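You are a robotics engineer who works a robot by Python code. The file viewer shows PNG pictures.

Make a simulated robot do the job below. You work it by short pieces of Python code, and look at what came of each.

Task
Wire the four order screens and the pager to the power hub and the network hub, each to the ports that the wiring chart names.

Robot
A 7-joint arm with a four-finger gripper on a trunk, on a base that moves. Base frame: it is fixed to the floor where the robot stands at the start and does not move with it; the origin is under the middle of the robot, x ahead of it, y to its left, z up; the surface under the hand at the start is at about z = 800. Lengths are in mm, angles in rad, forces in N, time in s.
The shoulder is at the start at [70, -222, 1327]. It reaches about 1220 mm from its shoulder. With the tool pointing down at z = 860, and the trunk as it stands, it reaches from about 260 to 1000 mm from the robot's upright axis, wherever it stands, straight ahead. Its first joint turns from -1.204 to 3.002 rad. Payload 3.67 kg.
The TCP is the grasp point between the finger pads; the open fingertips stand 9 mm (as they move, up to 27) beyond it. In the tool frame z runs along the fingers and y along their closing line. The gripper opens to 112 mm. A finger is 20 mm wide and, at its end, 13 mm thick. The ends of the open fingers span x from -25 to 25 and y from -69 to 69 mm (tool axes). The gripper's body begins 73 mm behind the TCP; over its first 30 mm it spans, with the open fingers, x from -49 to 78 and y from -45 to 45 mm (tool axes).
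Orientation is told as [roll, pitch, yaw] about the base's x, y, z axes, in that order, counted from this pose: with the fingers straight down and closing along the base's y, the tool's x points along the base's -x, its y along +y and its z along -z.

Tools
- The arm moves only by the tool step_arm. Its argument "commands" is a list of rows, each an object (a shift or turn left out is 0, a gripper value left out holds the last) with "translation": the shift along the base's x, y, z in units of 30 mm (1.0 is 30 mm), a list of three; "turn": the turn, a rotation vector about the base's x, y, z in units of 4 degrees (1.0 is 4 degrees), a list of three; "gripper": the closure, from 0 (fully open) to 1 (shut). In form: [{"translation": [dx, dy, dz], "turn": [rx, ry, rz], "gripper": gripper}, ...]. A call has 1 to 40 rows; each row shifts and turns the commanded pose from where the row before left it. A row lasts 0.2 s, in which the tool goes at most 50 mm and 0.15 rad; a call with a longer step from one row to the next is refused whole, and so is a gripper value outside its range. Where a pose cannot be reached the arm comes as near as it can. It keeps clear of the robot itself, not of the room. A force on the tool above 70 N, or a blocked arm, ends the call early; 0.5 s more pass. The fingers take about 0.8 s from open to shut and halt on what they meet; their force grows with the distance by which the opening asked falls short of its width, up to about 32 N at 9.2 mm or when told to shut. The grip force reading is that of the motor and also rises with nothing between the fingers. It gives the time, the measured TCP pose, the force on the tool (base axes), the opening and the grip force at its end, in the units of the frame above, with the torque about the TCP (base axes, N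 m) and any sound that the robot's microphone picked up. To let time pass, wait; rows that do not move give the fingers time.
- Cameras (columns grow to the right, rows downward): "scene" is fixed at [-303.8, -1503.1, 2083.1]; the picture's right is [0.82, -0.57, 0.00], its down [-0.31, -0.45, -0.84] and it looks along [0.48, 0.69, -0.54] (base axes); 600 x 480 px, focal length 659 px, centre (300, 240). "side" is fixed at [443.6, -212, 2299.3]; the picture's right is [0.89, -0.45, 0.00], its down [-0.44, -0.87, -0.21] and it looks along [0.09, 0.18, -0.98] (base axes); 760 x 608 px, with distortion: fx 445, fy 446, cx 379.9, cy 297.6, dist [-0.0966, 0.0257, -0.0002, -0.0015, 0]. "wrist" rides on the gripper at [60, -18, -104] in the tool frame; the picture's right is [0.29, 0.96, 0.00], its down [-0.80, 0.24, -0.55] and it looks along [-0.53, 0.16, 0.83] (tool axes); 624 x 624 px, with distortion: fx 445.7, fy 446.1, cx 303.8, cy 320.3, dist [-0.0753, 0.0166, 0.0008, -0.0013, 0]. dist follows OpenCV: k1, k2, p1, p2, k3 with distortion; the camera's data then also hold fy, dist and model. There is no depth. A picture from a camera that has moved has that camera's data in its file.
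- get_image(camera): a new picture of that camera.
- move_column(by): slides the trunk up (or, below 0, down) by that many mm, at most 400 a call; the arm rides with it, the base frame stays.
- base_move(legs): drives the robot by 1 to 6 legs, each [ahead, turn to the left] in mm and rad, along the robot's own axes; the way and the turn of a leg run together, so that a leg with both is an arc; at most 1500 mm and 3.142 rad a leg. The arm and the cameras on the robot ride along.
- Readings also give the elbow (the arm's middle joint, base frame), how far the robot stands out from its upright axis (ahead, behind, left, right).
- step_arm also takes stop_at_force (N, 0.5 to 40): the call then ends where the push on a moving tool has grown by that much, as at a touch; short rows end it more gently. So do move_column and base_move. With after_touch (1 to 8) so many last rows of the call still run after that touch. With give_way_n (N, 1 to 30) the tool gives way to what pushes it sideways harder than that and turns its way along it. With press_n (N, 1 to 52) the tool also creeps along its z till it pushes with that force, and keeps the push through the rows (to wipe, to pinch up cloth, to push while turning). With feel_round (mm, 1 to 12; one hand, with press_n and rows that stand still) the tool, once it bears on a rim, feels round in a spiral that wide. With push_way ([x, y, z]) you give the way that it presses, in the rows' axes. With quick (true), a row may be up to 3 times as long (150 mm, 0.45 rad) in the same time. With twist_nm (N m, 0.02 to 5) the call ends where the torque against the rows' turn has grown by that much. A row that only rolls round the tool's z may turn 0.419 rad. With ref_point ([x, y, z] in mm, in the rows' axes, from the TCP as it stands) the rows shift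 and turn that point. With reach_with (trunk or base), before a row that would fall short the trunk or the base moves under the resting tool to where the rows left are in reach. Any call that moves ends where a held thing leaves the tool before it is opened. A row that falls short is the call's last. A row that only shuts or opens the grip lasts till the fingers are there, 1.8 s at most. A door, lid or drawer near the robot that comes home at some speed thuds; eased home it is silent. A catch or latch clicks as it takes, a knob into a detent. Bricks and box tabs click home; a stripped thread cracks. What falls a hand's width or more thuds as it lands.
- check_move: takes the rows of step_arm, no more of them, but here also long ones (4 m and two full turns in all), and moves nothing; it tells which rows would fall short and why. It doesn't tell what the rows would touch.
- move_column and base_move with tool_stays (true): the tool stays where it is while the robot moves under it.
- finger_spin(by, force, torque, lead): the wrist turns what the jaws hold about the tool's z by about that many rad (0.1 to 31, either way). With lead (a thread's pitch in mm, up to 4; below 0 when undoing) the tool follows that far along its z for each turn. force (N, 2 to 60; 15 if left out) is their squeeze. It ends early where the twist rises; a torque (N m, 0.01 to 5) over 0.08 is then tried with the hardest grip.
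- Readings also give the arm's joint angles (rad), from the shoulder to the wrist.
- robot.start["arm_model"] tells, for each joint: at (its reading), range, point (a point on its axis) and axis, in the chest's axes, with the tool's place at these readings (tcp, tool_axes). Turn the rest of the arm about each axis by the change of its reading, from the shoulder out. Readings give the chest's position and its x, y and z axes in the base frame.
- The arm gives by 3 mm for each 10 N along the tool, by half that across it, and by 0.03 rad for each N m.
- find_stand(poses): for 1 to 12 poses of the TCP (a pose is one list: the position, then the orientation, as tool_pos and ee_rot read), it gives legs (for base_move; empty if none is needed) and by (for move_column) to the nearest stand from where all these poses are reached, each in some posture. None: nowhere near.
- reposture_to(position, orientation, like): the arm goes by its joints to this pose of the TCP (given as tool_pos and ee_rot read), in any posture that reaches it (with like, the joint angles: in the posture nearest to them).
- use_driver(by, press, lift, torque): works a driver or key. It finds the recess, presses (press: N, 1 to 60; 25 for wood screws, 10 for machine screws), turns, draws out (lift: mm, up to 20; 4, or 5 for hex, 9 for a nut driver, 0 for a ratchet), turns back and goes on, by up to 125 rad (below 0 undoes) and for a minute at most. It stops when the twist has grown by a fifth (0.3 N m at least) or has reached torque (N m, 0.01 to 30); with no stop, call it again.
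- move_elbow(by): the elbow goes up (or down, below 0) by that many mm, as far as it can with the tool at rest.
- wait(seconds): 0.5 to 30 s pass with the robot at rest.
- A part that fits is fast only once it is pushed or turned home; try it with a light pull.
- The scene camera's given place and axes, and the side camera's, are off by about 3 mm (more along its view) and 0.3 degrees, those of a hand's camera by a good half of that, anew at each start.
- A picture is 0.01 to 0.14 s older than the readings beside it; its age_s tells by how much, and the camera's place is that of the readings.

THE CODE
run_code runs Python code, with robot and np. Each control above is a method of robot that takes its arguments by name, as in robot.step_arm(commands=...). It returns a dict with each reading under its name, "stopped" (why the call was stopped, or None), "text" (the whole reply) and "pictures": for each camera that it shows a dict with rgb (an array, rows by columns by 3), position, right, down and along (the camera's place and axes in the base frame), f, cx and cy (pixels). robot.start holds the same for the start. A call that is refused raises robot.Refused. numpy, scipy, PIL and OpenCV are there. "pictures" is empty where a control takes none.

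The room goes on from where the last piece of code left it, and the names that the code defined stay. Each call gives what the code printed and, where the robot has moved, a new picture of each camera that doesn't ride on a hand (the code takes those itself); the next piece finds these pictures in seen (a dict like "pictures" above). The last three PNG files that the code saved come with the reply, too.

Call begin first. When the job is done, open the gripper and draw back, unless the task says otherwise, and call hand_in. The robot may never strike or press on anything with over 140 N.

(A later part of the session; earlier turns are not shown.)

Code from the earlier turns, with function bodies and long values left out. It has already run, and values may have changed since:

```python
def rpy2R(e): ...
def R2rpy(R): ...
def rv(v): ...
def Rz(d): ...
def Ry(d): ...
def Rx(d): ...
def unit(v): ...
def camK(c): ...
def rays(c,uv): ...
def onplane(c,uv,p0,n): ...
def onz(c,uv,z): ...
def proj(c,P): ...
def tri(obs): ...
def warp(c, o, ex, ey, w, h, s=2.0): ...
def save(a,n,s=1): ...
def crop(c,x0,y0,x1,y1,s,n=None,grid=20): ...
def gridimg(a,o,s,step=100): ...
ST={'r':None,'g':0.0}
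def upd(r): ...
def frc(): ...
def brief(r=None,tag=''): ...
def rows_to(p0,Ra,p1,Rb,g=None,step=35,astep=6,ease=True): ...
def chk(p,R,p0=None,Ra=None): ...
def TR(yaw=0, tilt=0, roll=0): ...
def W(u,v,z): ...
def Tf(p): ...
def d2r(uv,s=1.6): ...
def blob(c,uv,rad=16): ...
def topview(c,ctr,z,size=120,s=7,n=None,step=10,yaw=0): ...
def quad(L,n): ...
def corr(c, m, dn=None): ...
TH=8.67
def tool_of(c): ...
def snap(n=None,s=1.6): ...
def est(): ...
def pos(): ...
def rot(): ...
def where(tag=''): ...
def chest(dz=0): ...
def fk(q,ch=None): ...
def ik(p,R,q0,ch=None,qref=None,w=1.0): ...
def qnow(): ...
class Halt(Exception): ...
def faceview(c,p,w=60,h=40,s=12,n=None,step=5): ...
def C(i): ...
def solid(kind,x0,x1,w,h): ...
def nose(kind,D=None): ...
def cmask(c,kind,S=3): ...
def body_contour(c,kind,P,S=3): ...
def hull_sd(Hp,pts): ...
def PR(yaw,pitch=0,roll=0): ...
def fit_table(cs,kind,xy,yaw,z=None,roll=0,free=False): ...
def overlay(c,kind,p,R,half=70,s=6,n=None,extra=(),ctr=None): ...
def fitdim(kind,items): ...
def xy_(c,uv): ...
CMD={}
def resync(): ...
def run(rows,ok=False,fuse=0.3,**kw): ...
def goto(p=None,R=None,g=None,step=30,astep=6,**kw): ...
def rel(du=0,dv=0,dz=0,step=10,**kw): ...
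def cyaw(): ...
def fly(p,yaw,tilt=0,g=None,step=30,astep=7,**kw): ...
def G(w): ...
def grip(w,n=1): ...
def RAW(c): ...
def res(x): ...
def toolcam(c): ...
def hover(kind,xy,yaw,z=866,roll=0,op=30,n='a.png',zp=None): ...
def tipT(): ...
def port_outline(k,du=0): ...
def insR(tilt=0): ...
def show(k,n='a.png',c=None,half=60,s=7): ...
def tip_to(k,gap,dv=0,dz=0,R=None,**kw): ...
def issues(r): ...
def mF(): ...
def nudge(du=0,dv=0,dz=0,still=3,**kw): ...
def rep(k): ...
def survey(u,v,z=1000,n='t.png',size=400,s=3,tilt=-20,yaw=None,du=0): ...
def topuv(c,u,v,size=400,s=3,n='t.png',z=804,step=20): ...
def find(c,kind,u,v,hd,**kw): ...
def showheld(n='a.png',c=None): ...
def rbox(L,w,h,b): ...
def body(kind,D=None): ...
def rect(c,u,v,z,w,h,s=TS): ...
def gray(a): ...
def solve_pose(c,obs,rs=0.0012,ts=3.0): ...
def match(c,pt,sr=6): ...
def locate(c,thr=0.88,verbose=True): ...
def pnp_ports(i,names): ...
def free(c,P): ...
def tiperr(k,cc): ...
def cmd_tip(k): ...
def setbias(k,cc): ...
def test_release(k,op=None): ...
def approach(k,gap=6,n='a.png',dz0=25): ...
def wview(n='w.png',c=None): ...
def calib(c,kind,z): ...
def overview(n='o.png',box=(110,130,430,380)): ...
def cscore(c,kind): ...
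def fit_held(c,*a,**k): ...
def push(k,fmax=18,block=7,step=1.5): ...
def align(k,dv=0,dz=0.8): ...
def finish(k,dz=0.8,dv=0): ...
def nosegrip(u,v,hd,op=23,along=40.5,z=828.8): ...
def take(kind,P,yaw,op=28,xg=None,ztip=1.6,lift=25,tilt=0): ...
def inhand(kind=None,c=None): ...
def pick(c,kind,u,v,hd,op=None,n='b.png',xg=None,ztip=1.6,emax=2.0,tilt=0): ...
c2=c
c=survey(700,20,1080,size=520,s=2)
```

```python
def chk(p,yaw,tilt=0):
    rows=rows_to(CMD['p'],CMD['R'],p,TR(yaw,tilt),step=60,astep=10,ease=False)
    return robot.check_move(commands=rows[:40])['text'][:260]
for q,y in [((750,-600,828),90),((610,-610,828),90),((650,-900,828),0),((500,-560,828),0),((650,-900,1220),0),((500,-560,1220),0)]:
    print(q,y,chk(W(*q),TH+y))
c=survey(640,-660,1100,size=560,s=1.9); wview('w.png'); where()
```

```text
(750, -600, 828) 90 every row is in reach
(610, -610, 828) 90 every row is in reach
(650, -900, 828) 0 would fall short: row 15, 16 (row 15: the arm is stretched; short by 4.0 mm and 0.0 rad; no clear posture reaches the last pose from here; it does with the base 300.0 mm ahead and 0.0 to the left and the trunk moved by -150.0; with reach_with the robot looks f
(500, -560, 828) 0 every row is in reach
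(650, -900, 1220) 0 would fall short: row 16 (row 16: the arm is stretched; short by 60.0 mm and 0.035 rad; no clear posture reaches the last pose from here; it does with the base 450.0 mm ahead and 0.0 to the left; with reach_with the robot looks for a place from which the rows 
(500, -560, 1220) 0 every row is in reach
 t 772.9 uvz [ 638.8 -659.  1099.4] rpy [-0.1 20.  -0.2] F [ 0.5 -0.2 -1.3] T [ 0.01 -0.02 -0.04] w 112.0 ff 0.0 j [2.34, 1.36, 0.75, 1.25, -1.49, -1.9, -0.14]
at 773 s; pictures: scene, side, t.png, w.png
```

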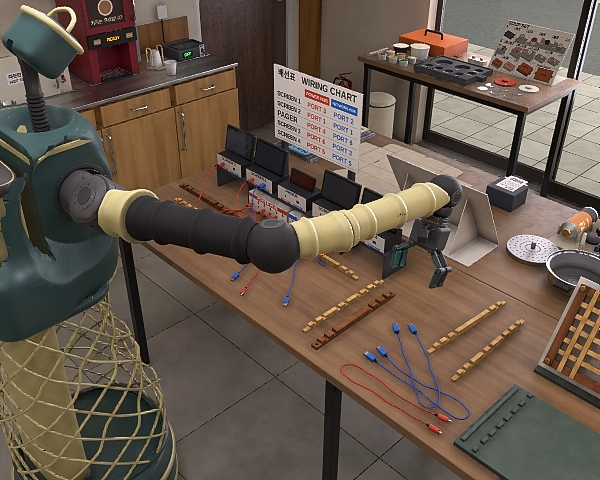

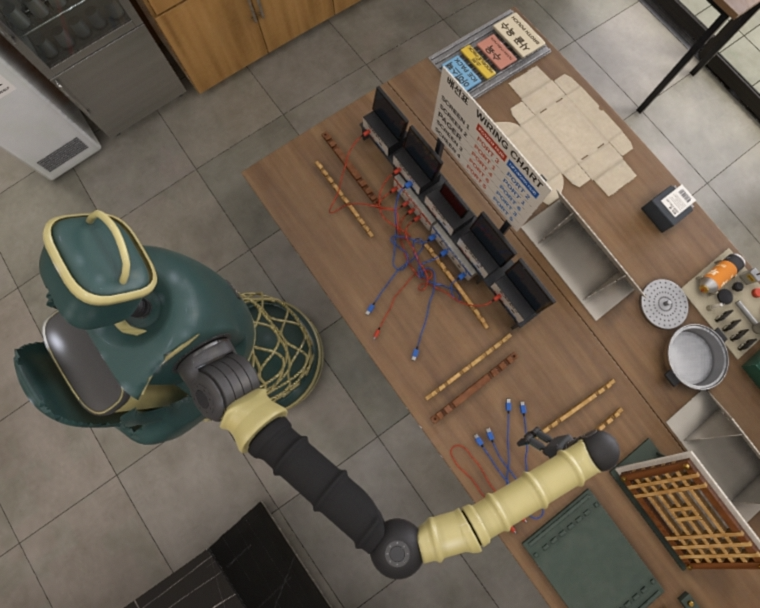

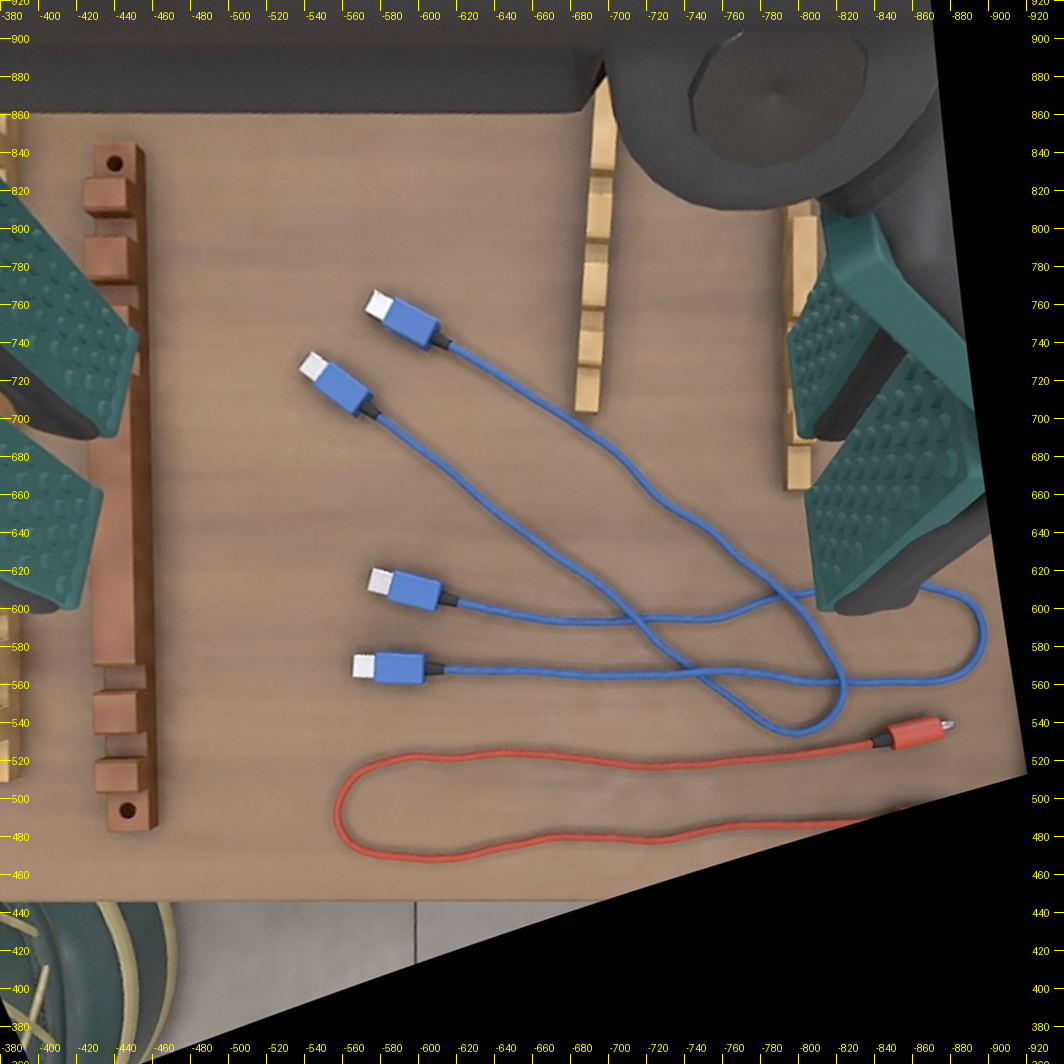

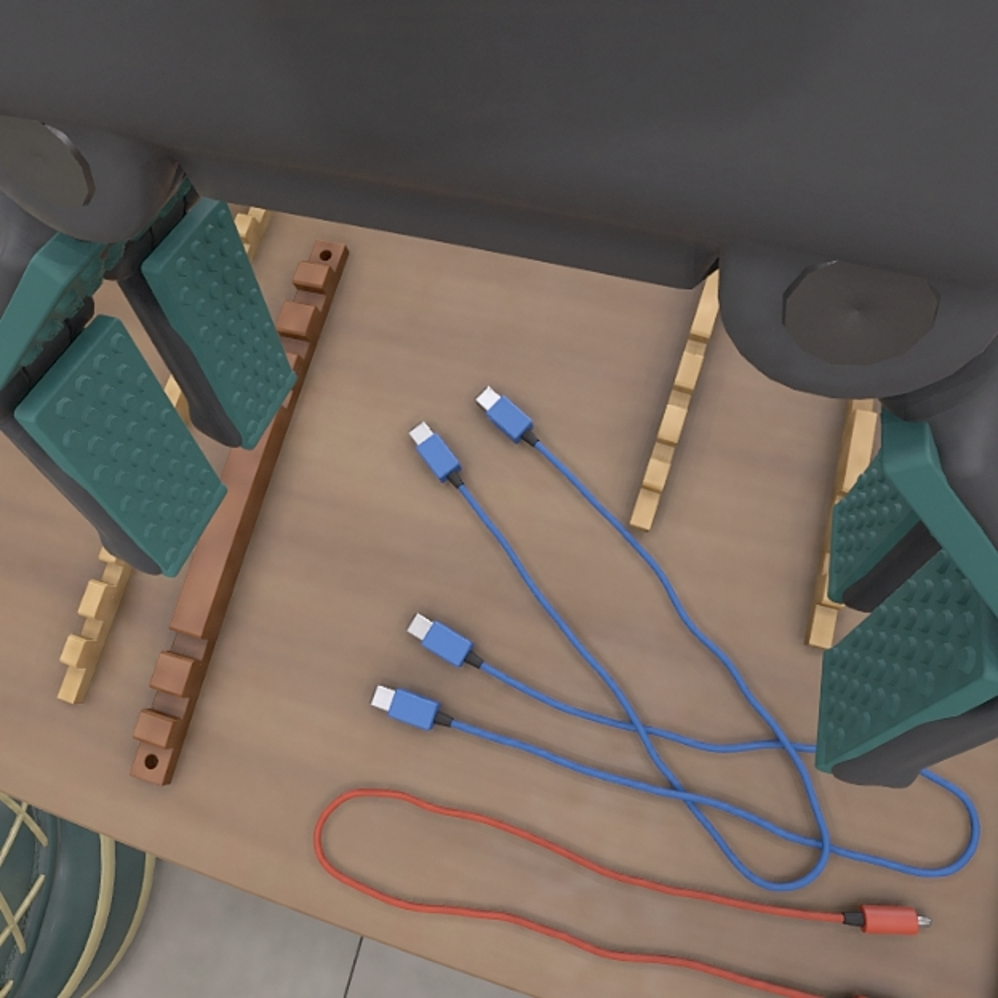

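```python
c3=c
fly(W(580,-620,1000),TH+60,0,g=G(50))
pick(c3,'b',568,-590,90,op=24)
where()
```

```text
found uv [ 569.1 -590.9  805.5] heading 87.3 rms 0.24
plug [ 652.18 -497.1   805.5 ] yaw 95.7 rms 0.8
shut t 783.2 uvz [ 569.8 -611.5  828. ] rpy [ 0.2 -0.  87.2] F [ 0.1 -0.   0.2] T [0.01 0.03 0.01] w 16.6 ff 31.8 j [2.3, 1.71, 0.58, 1.59, -1.7, -1.31, -1.55] 
held [-22.98   0.89  23.63] yaw,rms [-0.13  1.15] | free pitch -0.0 rms 1.15
 t 784.7 uvz [ 569.2 -611.1  853. ] rpy [ 0.1 -0.  87.1] F [-0.5  0.3 -0.2] T [ 0.01 -0.01 -0.01] w 16.6 ff 32.3 j [2.31, 1.74, 0.64, 1.61, -1.71, -1.38, -1.55]
at 785 s; pictures: scene, side, b.png
```

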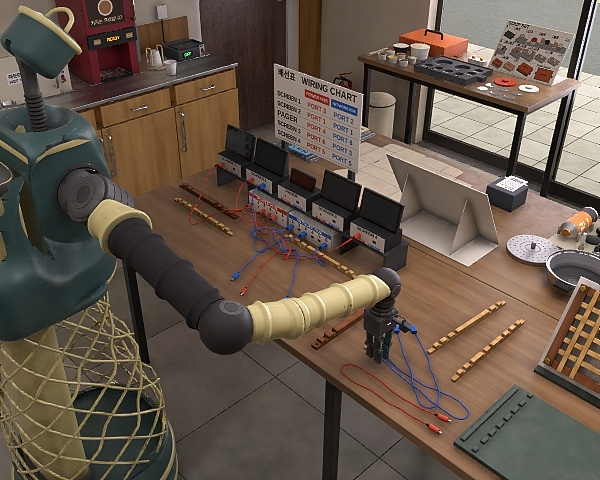

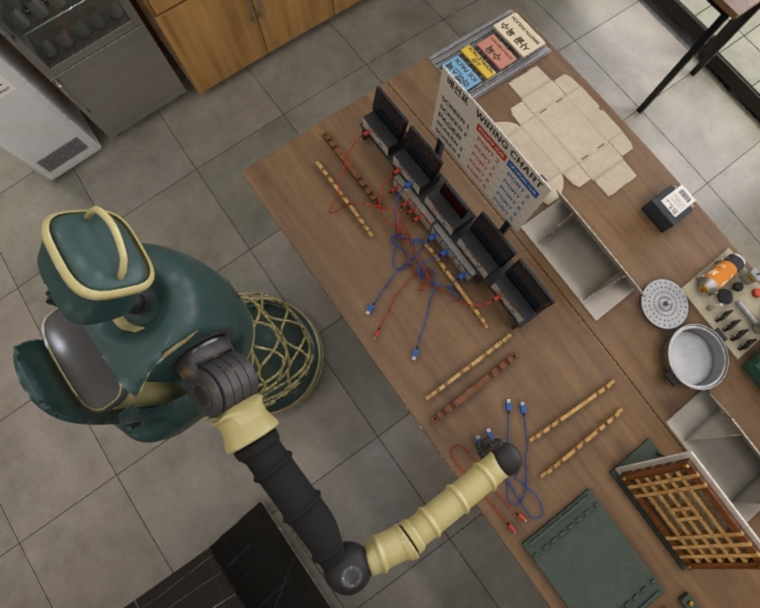

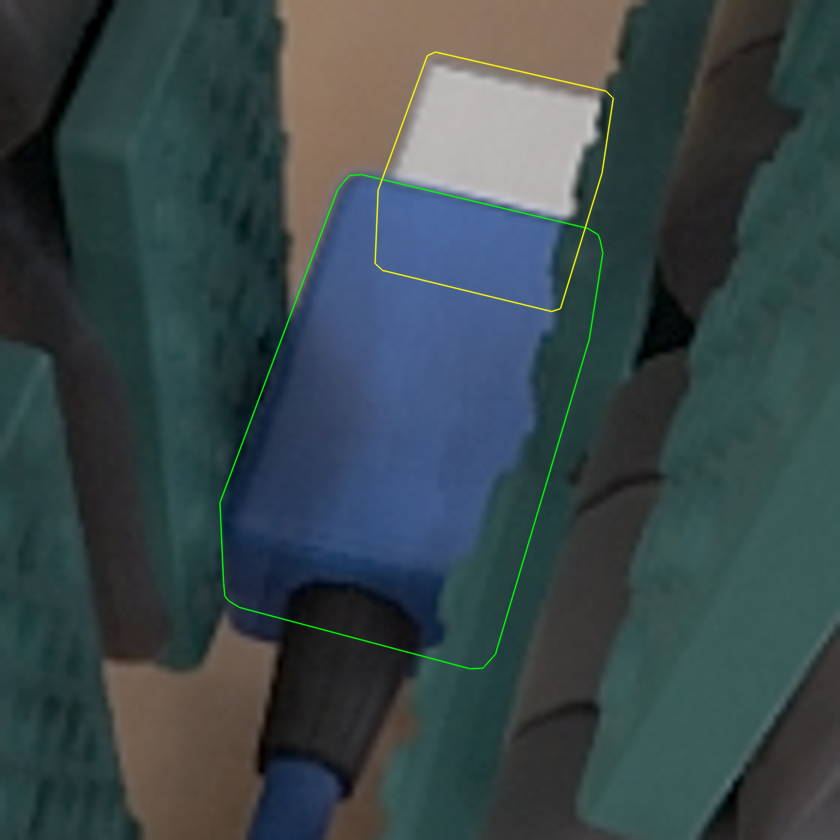

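```python
print([k for k in ST.keys()])
r=fly(W(575,-660,960),TH+85,0,step=15)
print({k:r[k] for k in r if 'elbow' in k})
r=fly(W(665,-655,970),TH+60,0,step=15)
where(); wview('w.png')
```

```text
['r', 'g', 'yaw', 'pre', 'post']
{'elbow': [181.1, -513.8, 1190.1]}
 t 789.5 uvz [ 665.6 -656.7  970.9] rpy [ 0.2 -0.1 60. ] F [0.8 0.1 0.2] T [-0.01 -0.01 -0.02] w 16.6 ff 31.6 j [2.34, 1.48, 0.65, 1.38, -1.51, -1.43, -1.16]
at 789 s; pictures: scene, side, w.png
```

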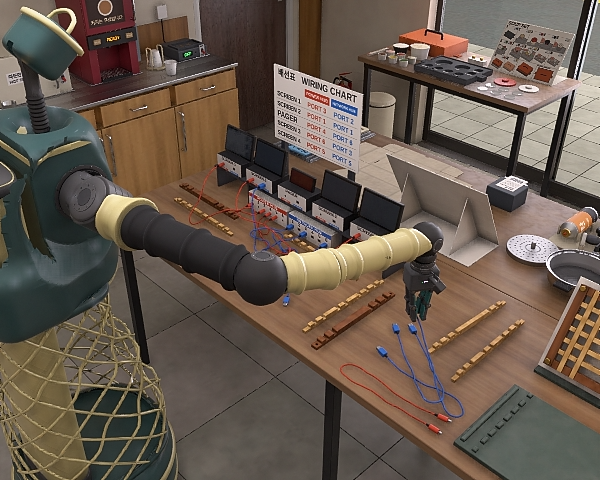

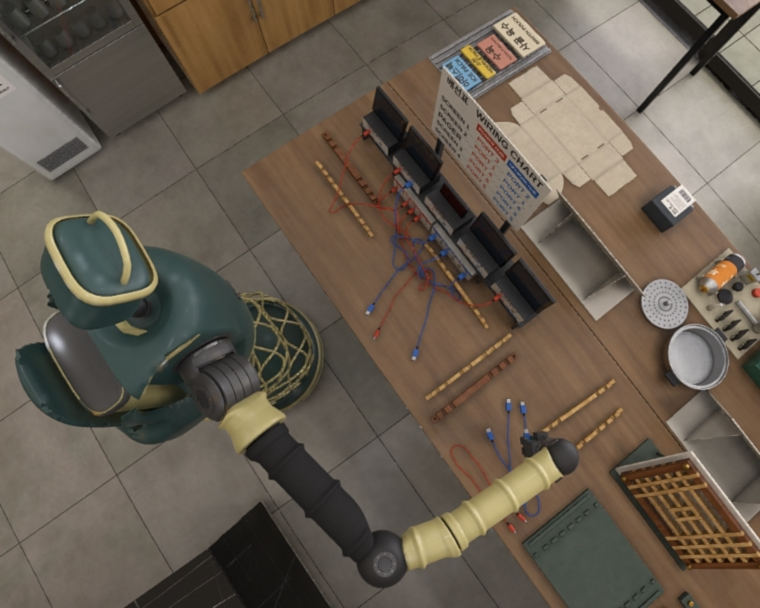

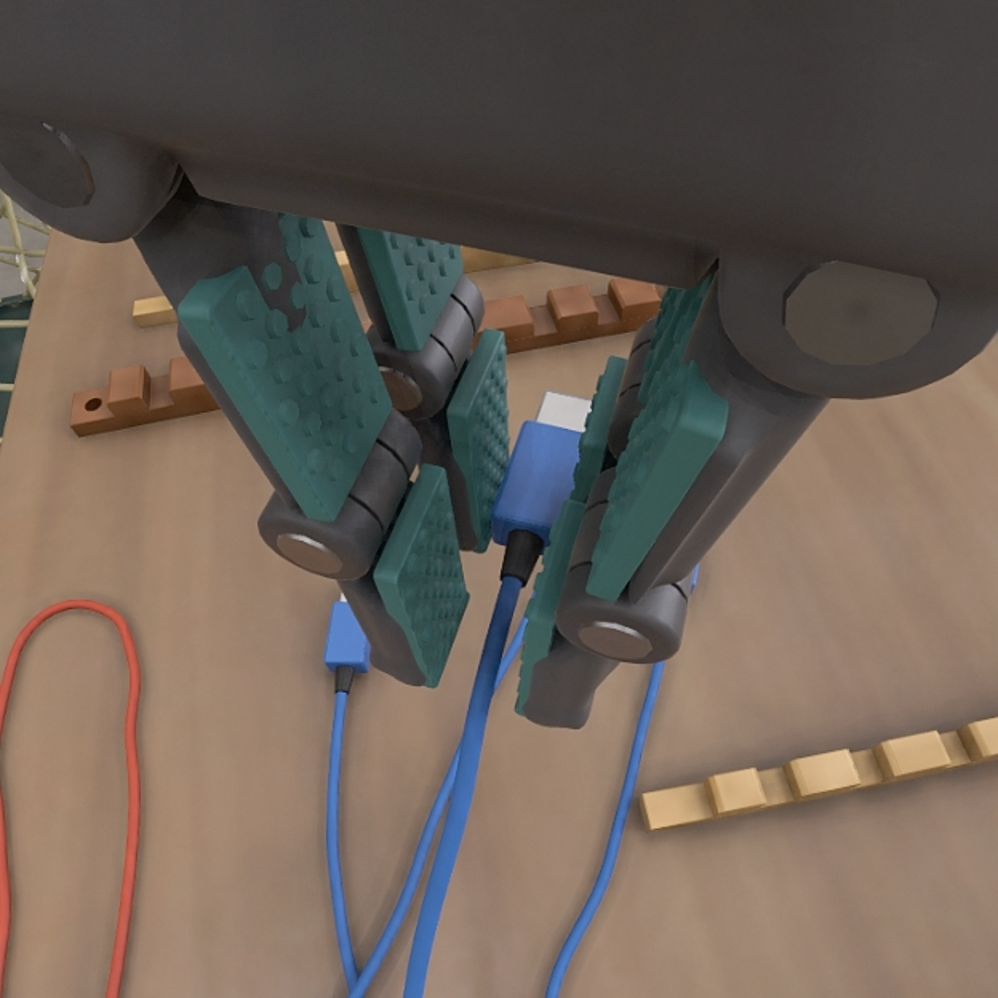

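```python
fly(W(745,-540,960),TH+55,0,step=12)
where(); wview('w.png'); overview('o.png',(300,260,500,460))
```

```text
t 793.4 uvz [ 744.5 -541.2  957.6] rpy [ 0.1 -0.2 55.2] F [ 0.   0.2 -0.9] T [ 0.03 -0.   -0.02] w 16.6 ff 32.1 j [2.19, 1.27, 0.61, 1.38, -1.33, -1.25, -0.94]
at 793 s; pictures: scene, side, w.png, o.png
```

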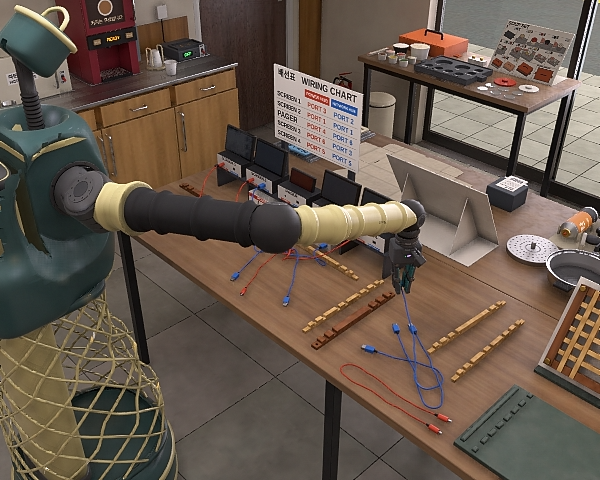

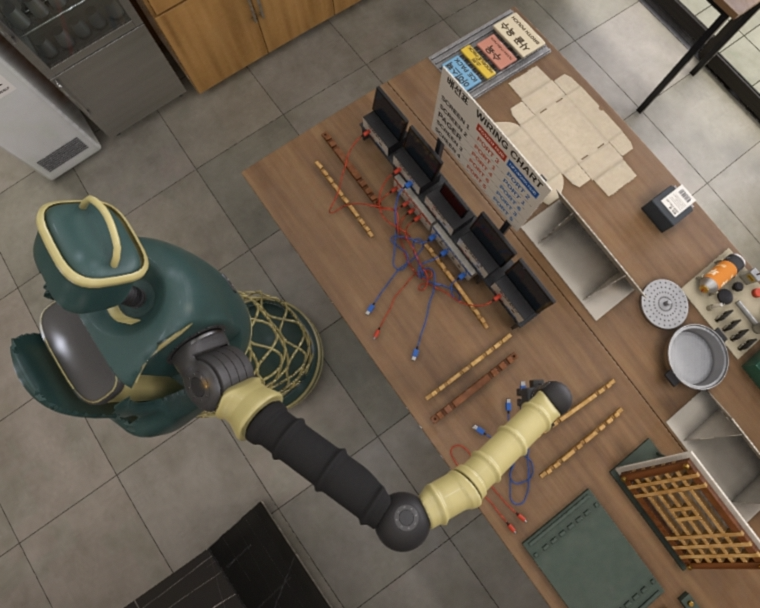

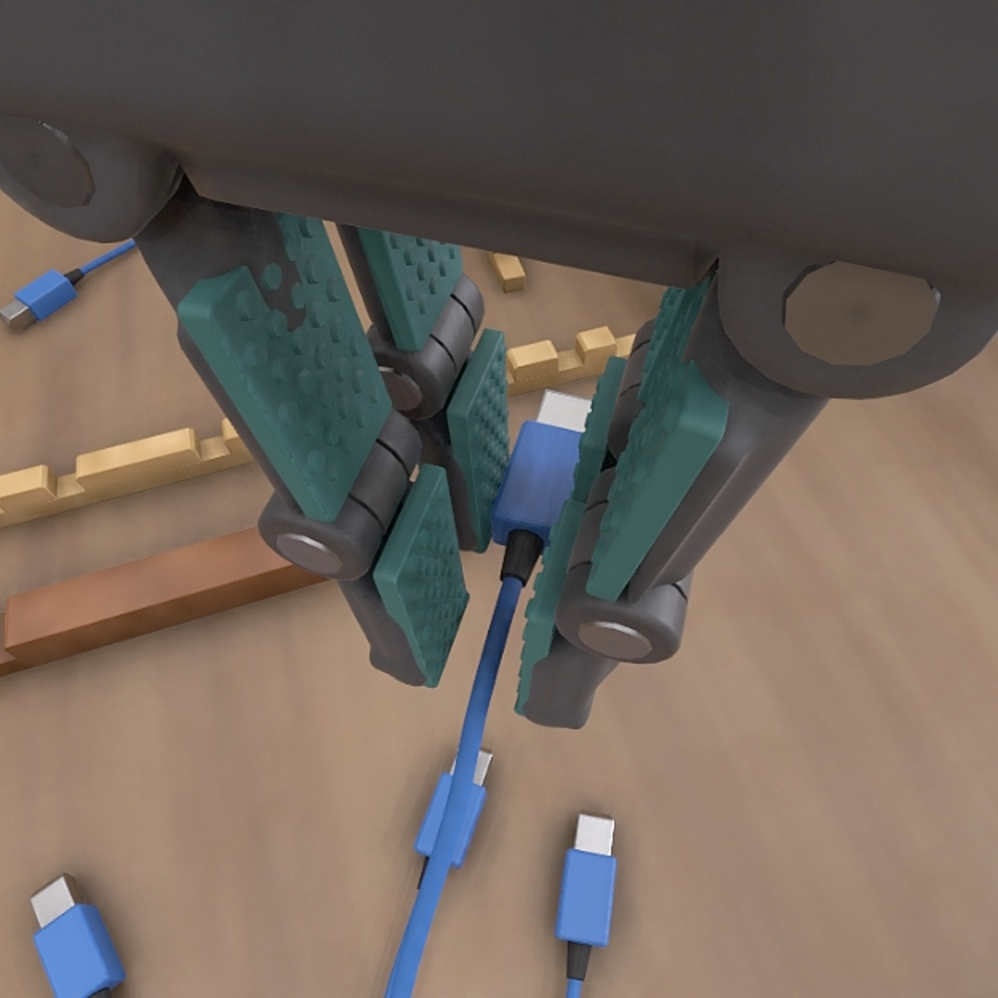

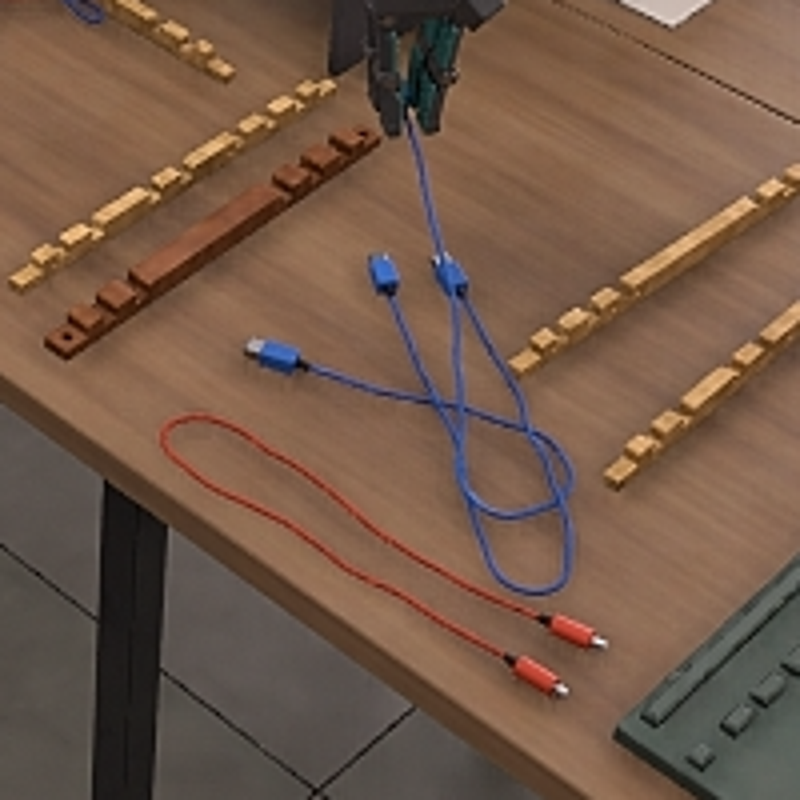

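```python
fly(W(795,-430,965),TH+40,0,step=12)
overview('o.png',(300,260,500,460))
fly(W(800,-316,965),TH,0,step=12); where()
c=inhand(); wview('w.png'); overview('o2.png',(300,260,500,460))
```

```text
t 800.8 uvz [ 799.6 -316.2  965.7] rpy [-0.1 -0.  -0.2] F [-0.3  0.8 -0.9] T [-0.01 -0.02  0.02] w 16.6 ff 31.9 j [2.17, 1.02, 0.56, 1.59, -1.25, -1.1, 0.38] 
held [-22.83   0.92  23.63] yaw,rms [-0.96  0.72] | free pitch -0.5 rms 0.59
at 801 s; pictures: scene, side, o.png, w.png, o2.png
```

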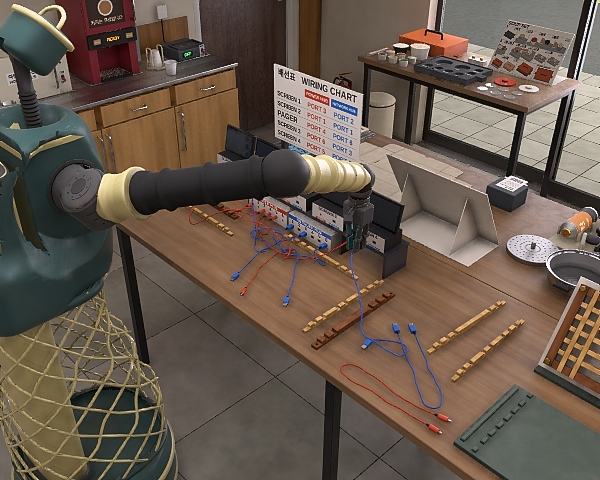

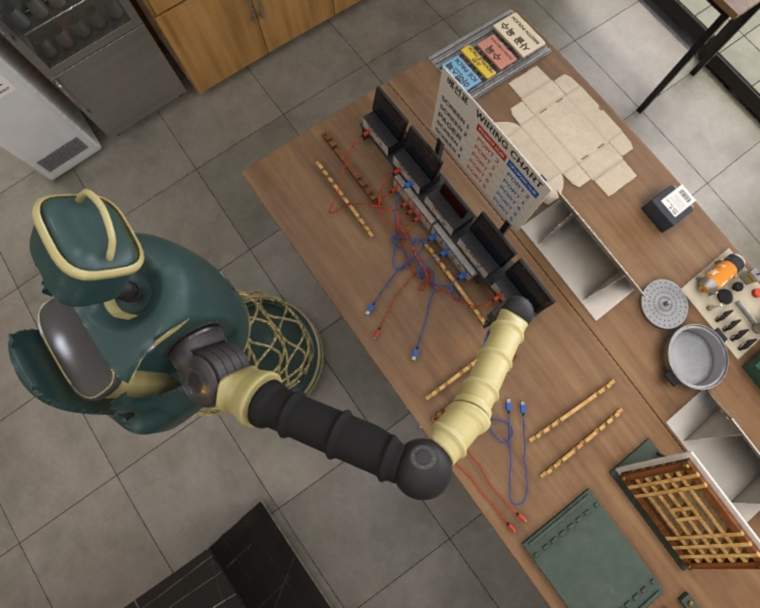

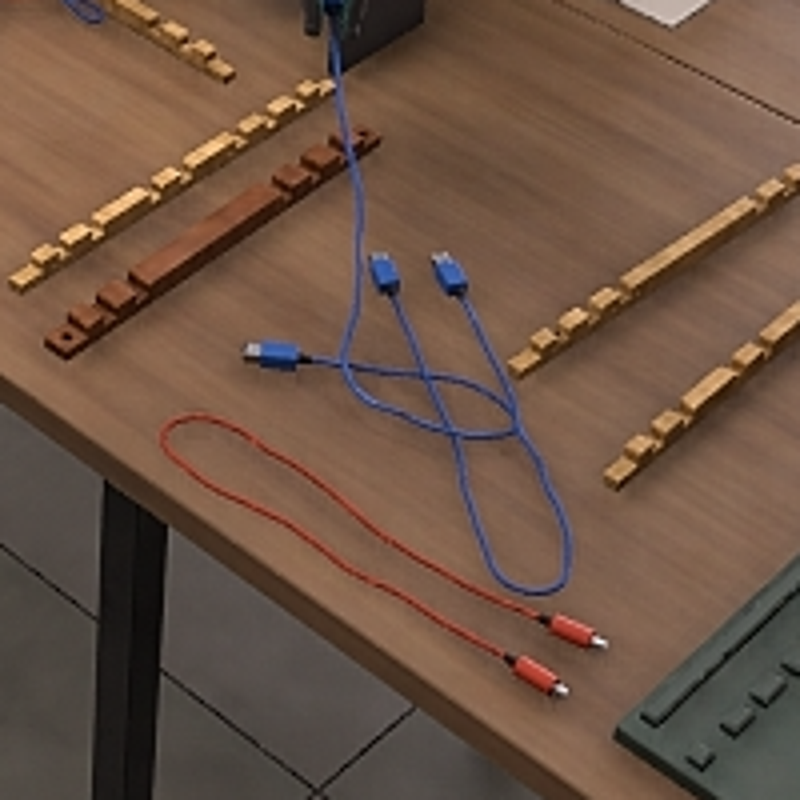

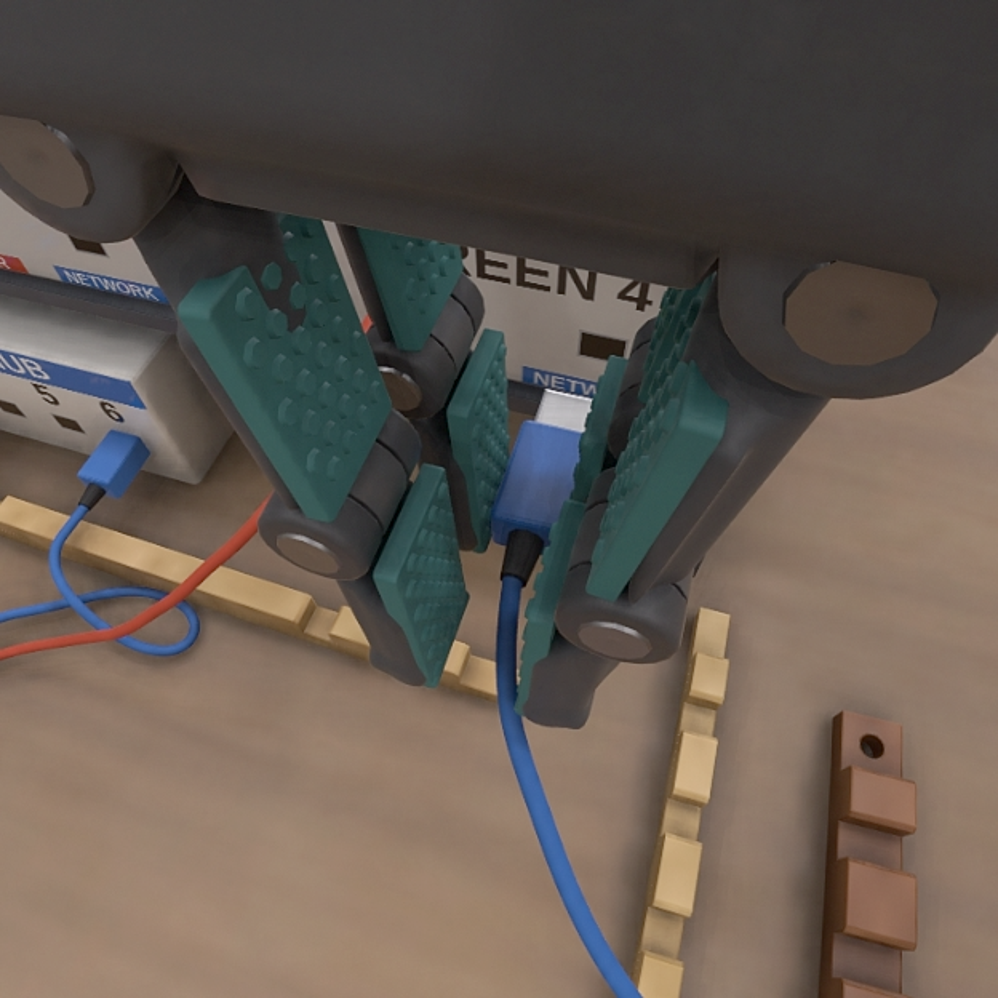

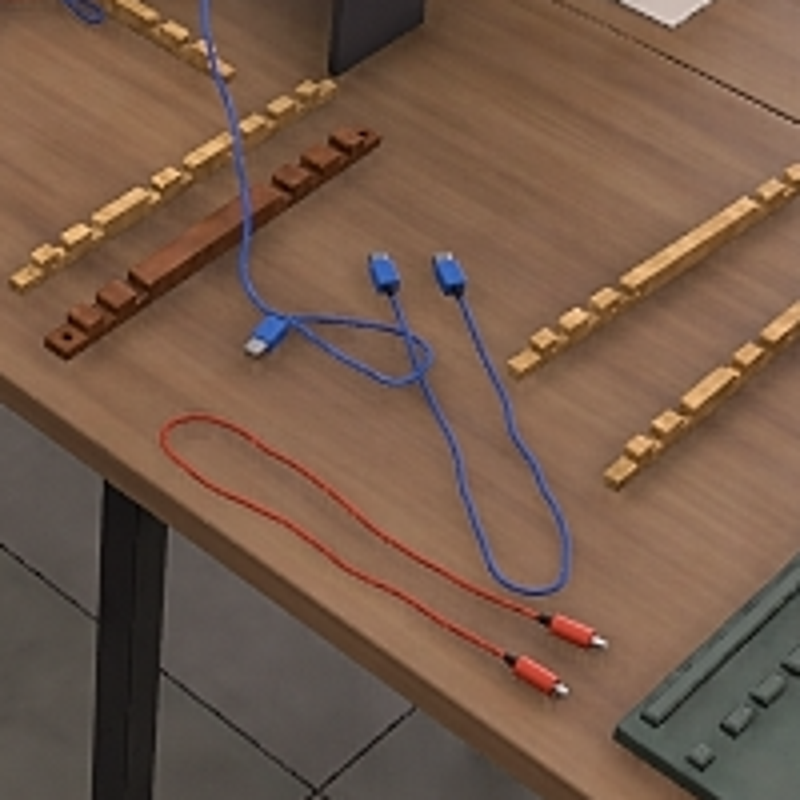

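```python
cc=approach('S4n',dz0=6)
```

```text
t 803.7 uvz [ 835.9 -316.9  941.8] rpy [-0.   0.1 -0.1] F [-0.4  0.4 -0.3] T [ 0.    0.   -0.01] w 16.6 ff 31.4 j [2.06, 0.95, 0.61, 1.48, -1.2, -1.08, 0.33] 
located by ['S3nl0', 'S4n', 'S4nt0', 'S4nt1'] shift [ 1.67 -0.71  0.23] sd [0.32 0.2  0.29] res [0.3 1.2 0.4 0.5]
tip-port (u,v,z) [-6.01 -0.51 -1.01] cmd [-6.41  0.07 -0.39]
at 804 s; pictures: scene, side, a.png
```

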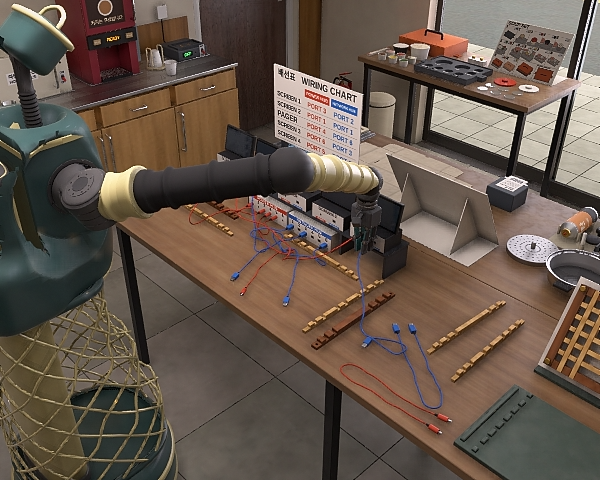

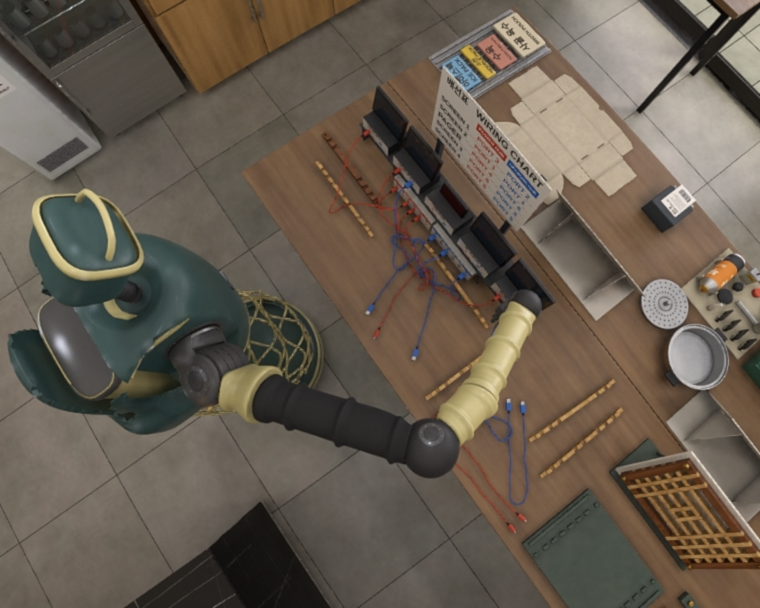

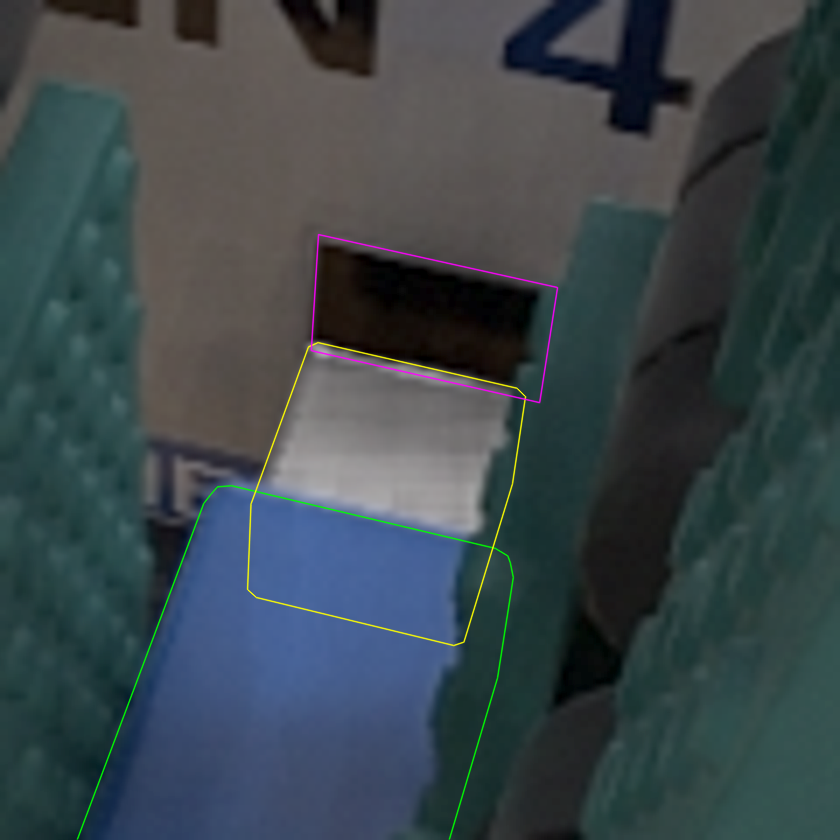

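```python
finish('S4n',dz=0.5)
fly(W(770,-330,1010),TH,10,g=G(70))
c=survey(640,-600,1100,size=520,s=2); wview('w.png'); where()
```

```text
>> ['heard: snap']
-1.1:(-0 0 -1) -0.0:(-1 0 -1) 0.8:(-3 0 -1) 2.3:(-3 1 -3) 3.5:(-4 1 -3) 4.1:(-6 0 -3) 5.1:(-8 -0 -3) 5.6:(-10 -0 -3) 8.0:(-8 -1 -1) 9.5:(-8 -1 -1)* 9.0:(-13 0 -0) 9.0:(-17 1 1) 9.0:(-21 -0 1)
pull test F [ 4.7  0.1 -4. ] tip [11.4  0.7  0.3]
released t 819.1 uvz [ 837.8 -318.7  974.9] rpy [ 0.1 -0.2  0.1] F [0.2 0.1 0. ] T [ 0.03 -0.01  0.01] w 21.9 ff 0.1 j [2.12, 0.96, 0.6, 1.49, -1.18, -1.12, 0.32] 
 t 824.5 uvz [ 642.4 -597.7 1101.2] rpy [-0.1 20.2 -0.1] F [ 0.7 -0.4  0. ] T [0.01 0.02 0.03] w 112.1 ff 0.0 j [2.58, 1.28, 0.39, 1.37, -1.33, -1.79, -0.05]
at 824 s; pictures: scene, side, t.png, w.png
```

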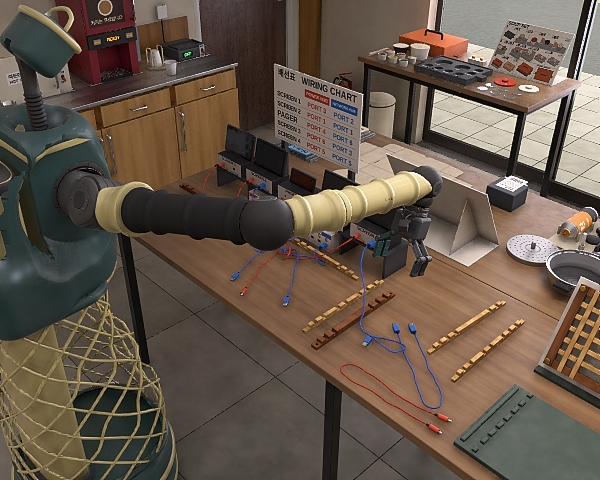

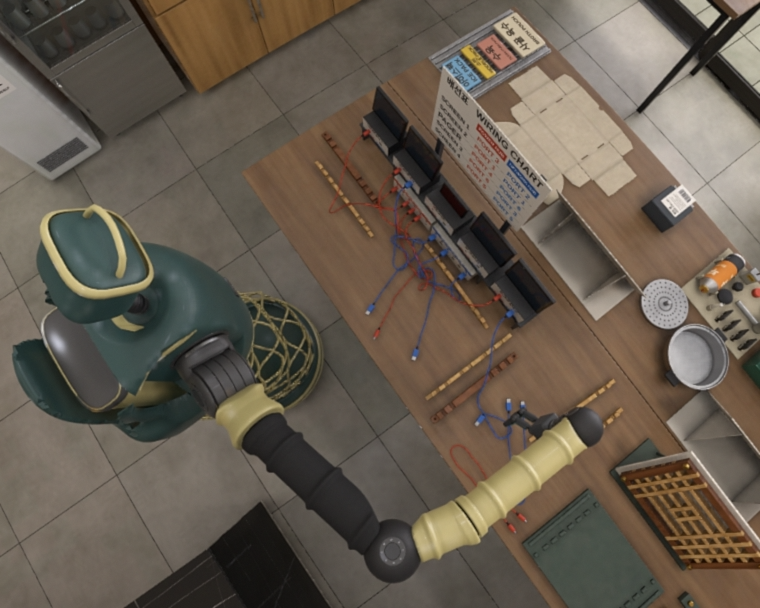

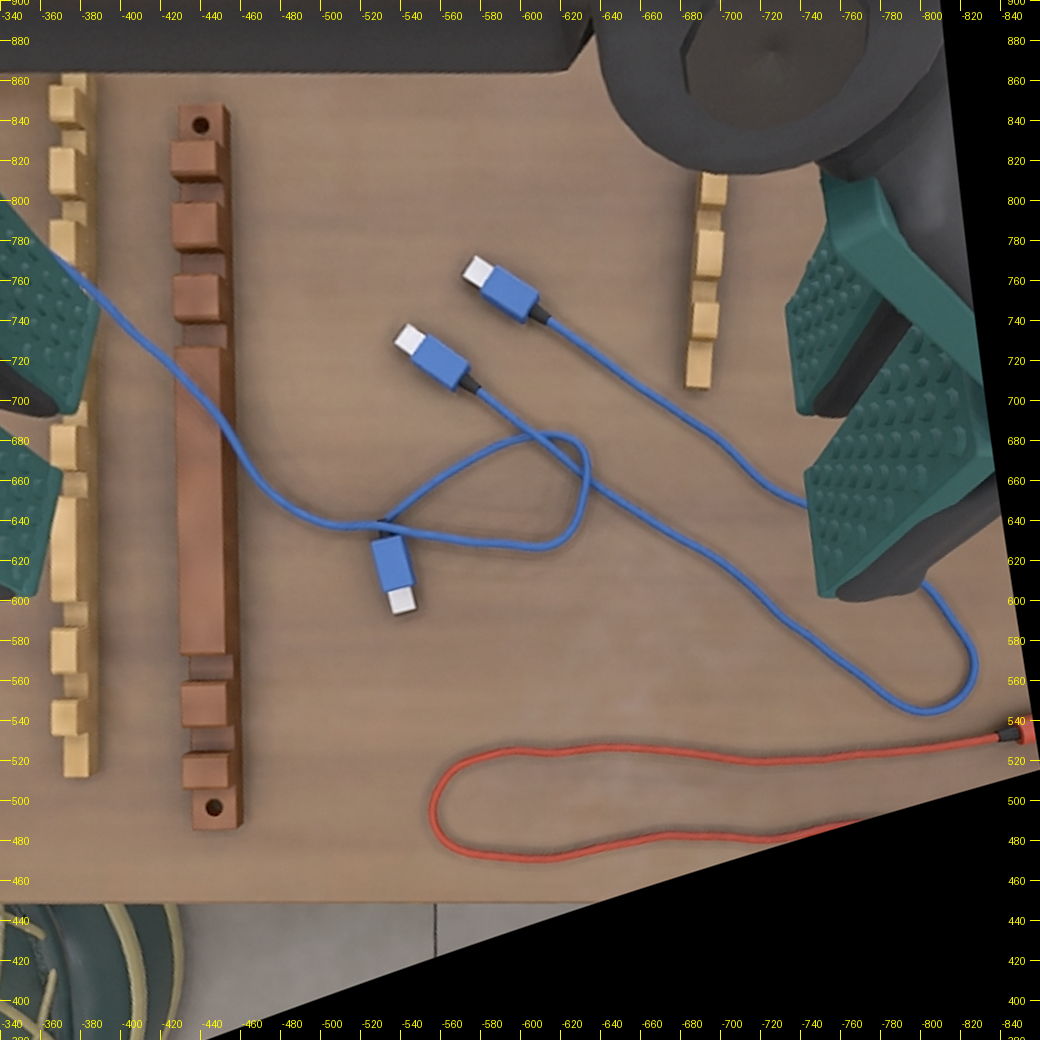

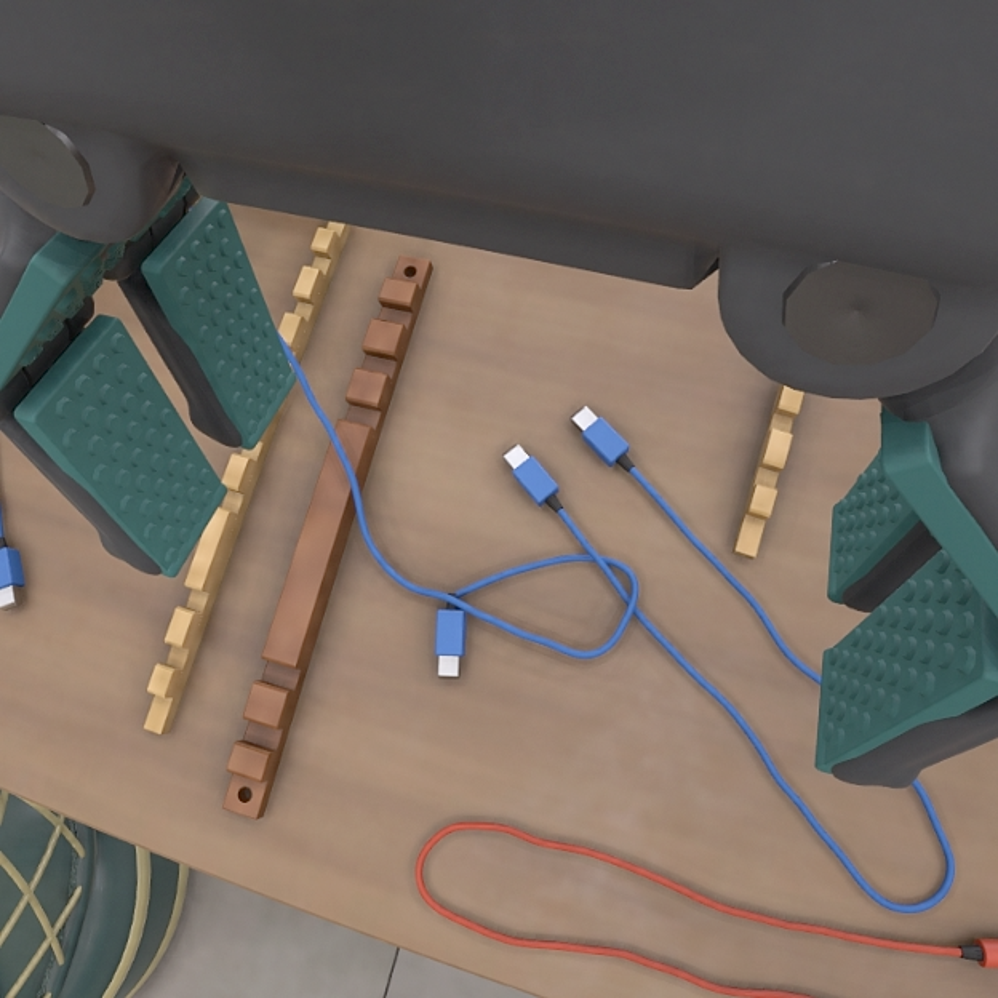

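```python
for q,y in [((597,-802,828),42),((640,-700,1150),20),((680,-620,1270),0),((590,-450,1280),0),((570,0,1280),0),((565,370,1280),0),((565,370,1200),0),((570,40,840),0)]:
    print(q,y,chk(W(*q),TH+y))
fly(W(600,-770,960),TH+42,0,g=G(90))
c=snap(); topuv(c,600,-790,200,5,'t.png'); wview('w.png'); where()
```

```text
(597, -802, 828) 42 every row is in reach
(640, -700, 1150) 20 every row is in reach
(680, -620, 1270) 0 every row is in reach
(590, -450, 1280) 0 every row is in reach
(570, 0, 1280) 0 every row is in reach
(565, 370, 1280) 0 every row is in reach
(565, 370, 1200) 0 every row is in reach
(570, 40, 840) 0 every row is in reach
  (off by [ -3.29   7.85 -18.51] [ 1.19  1.9  -0.  ] )
 t 827.2 uvz [ 596.7 -762.1  941.5] rpy [ 2.2  0.3 42. ] F [-0.7 -0.1  0.3] T [-0.02 -0.06 -0.02] w 89.9 ff 0.0 j [2.66, 1.6, 0.41, 1.24, -1.59, -1.51, -1.04]
at 827 s; pictures: scene, side, t.png, w.png
```

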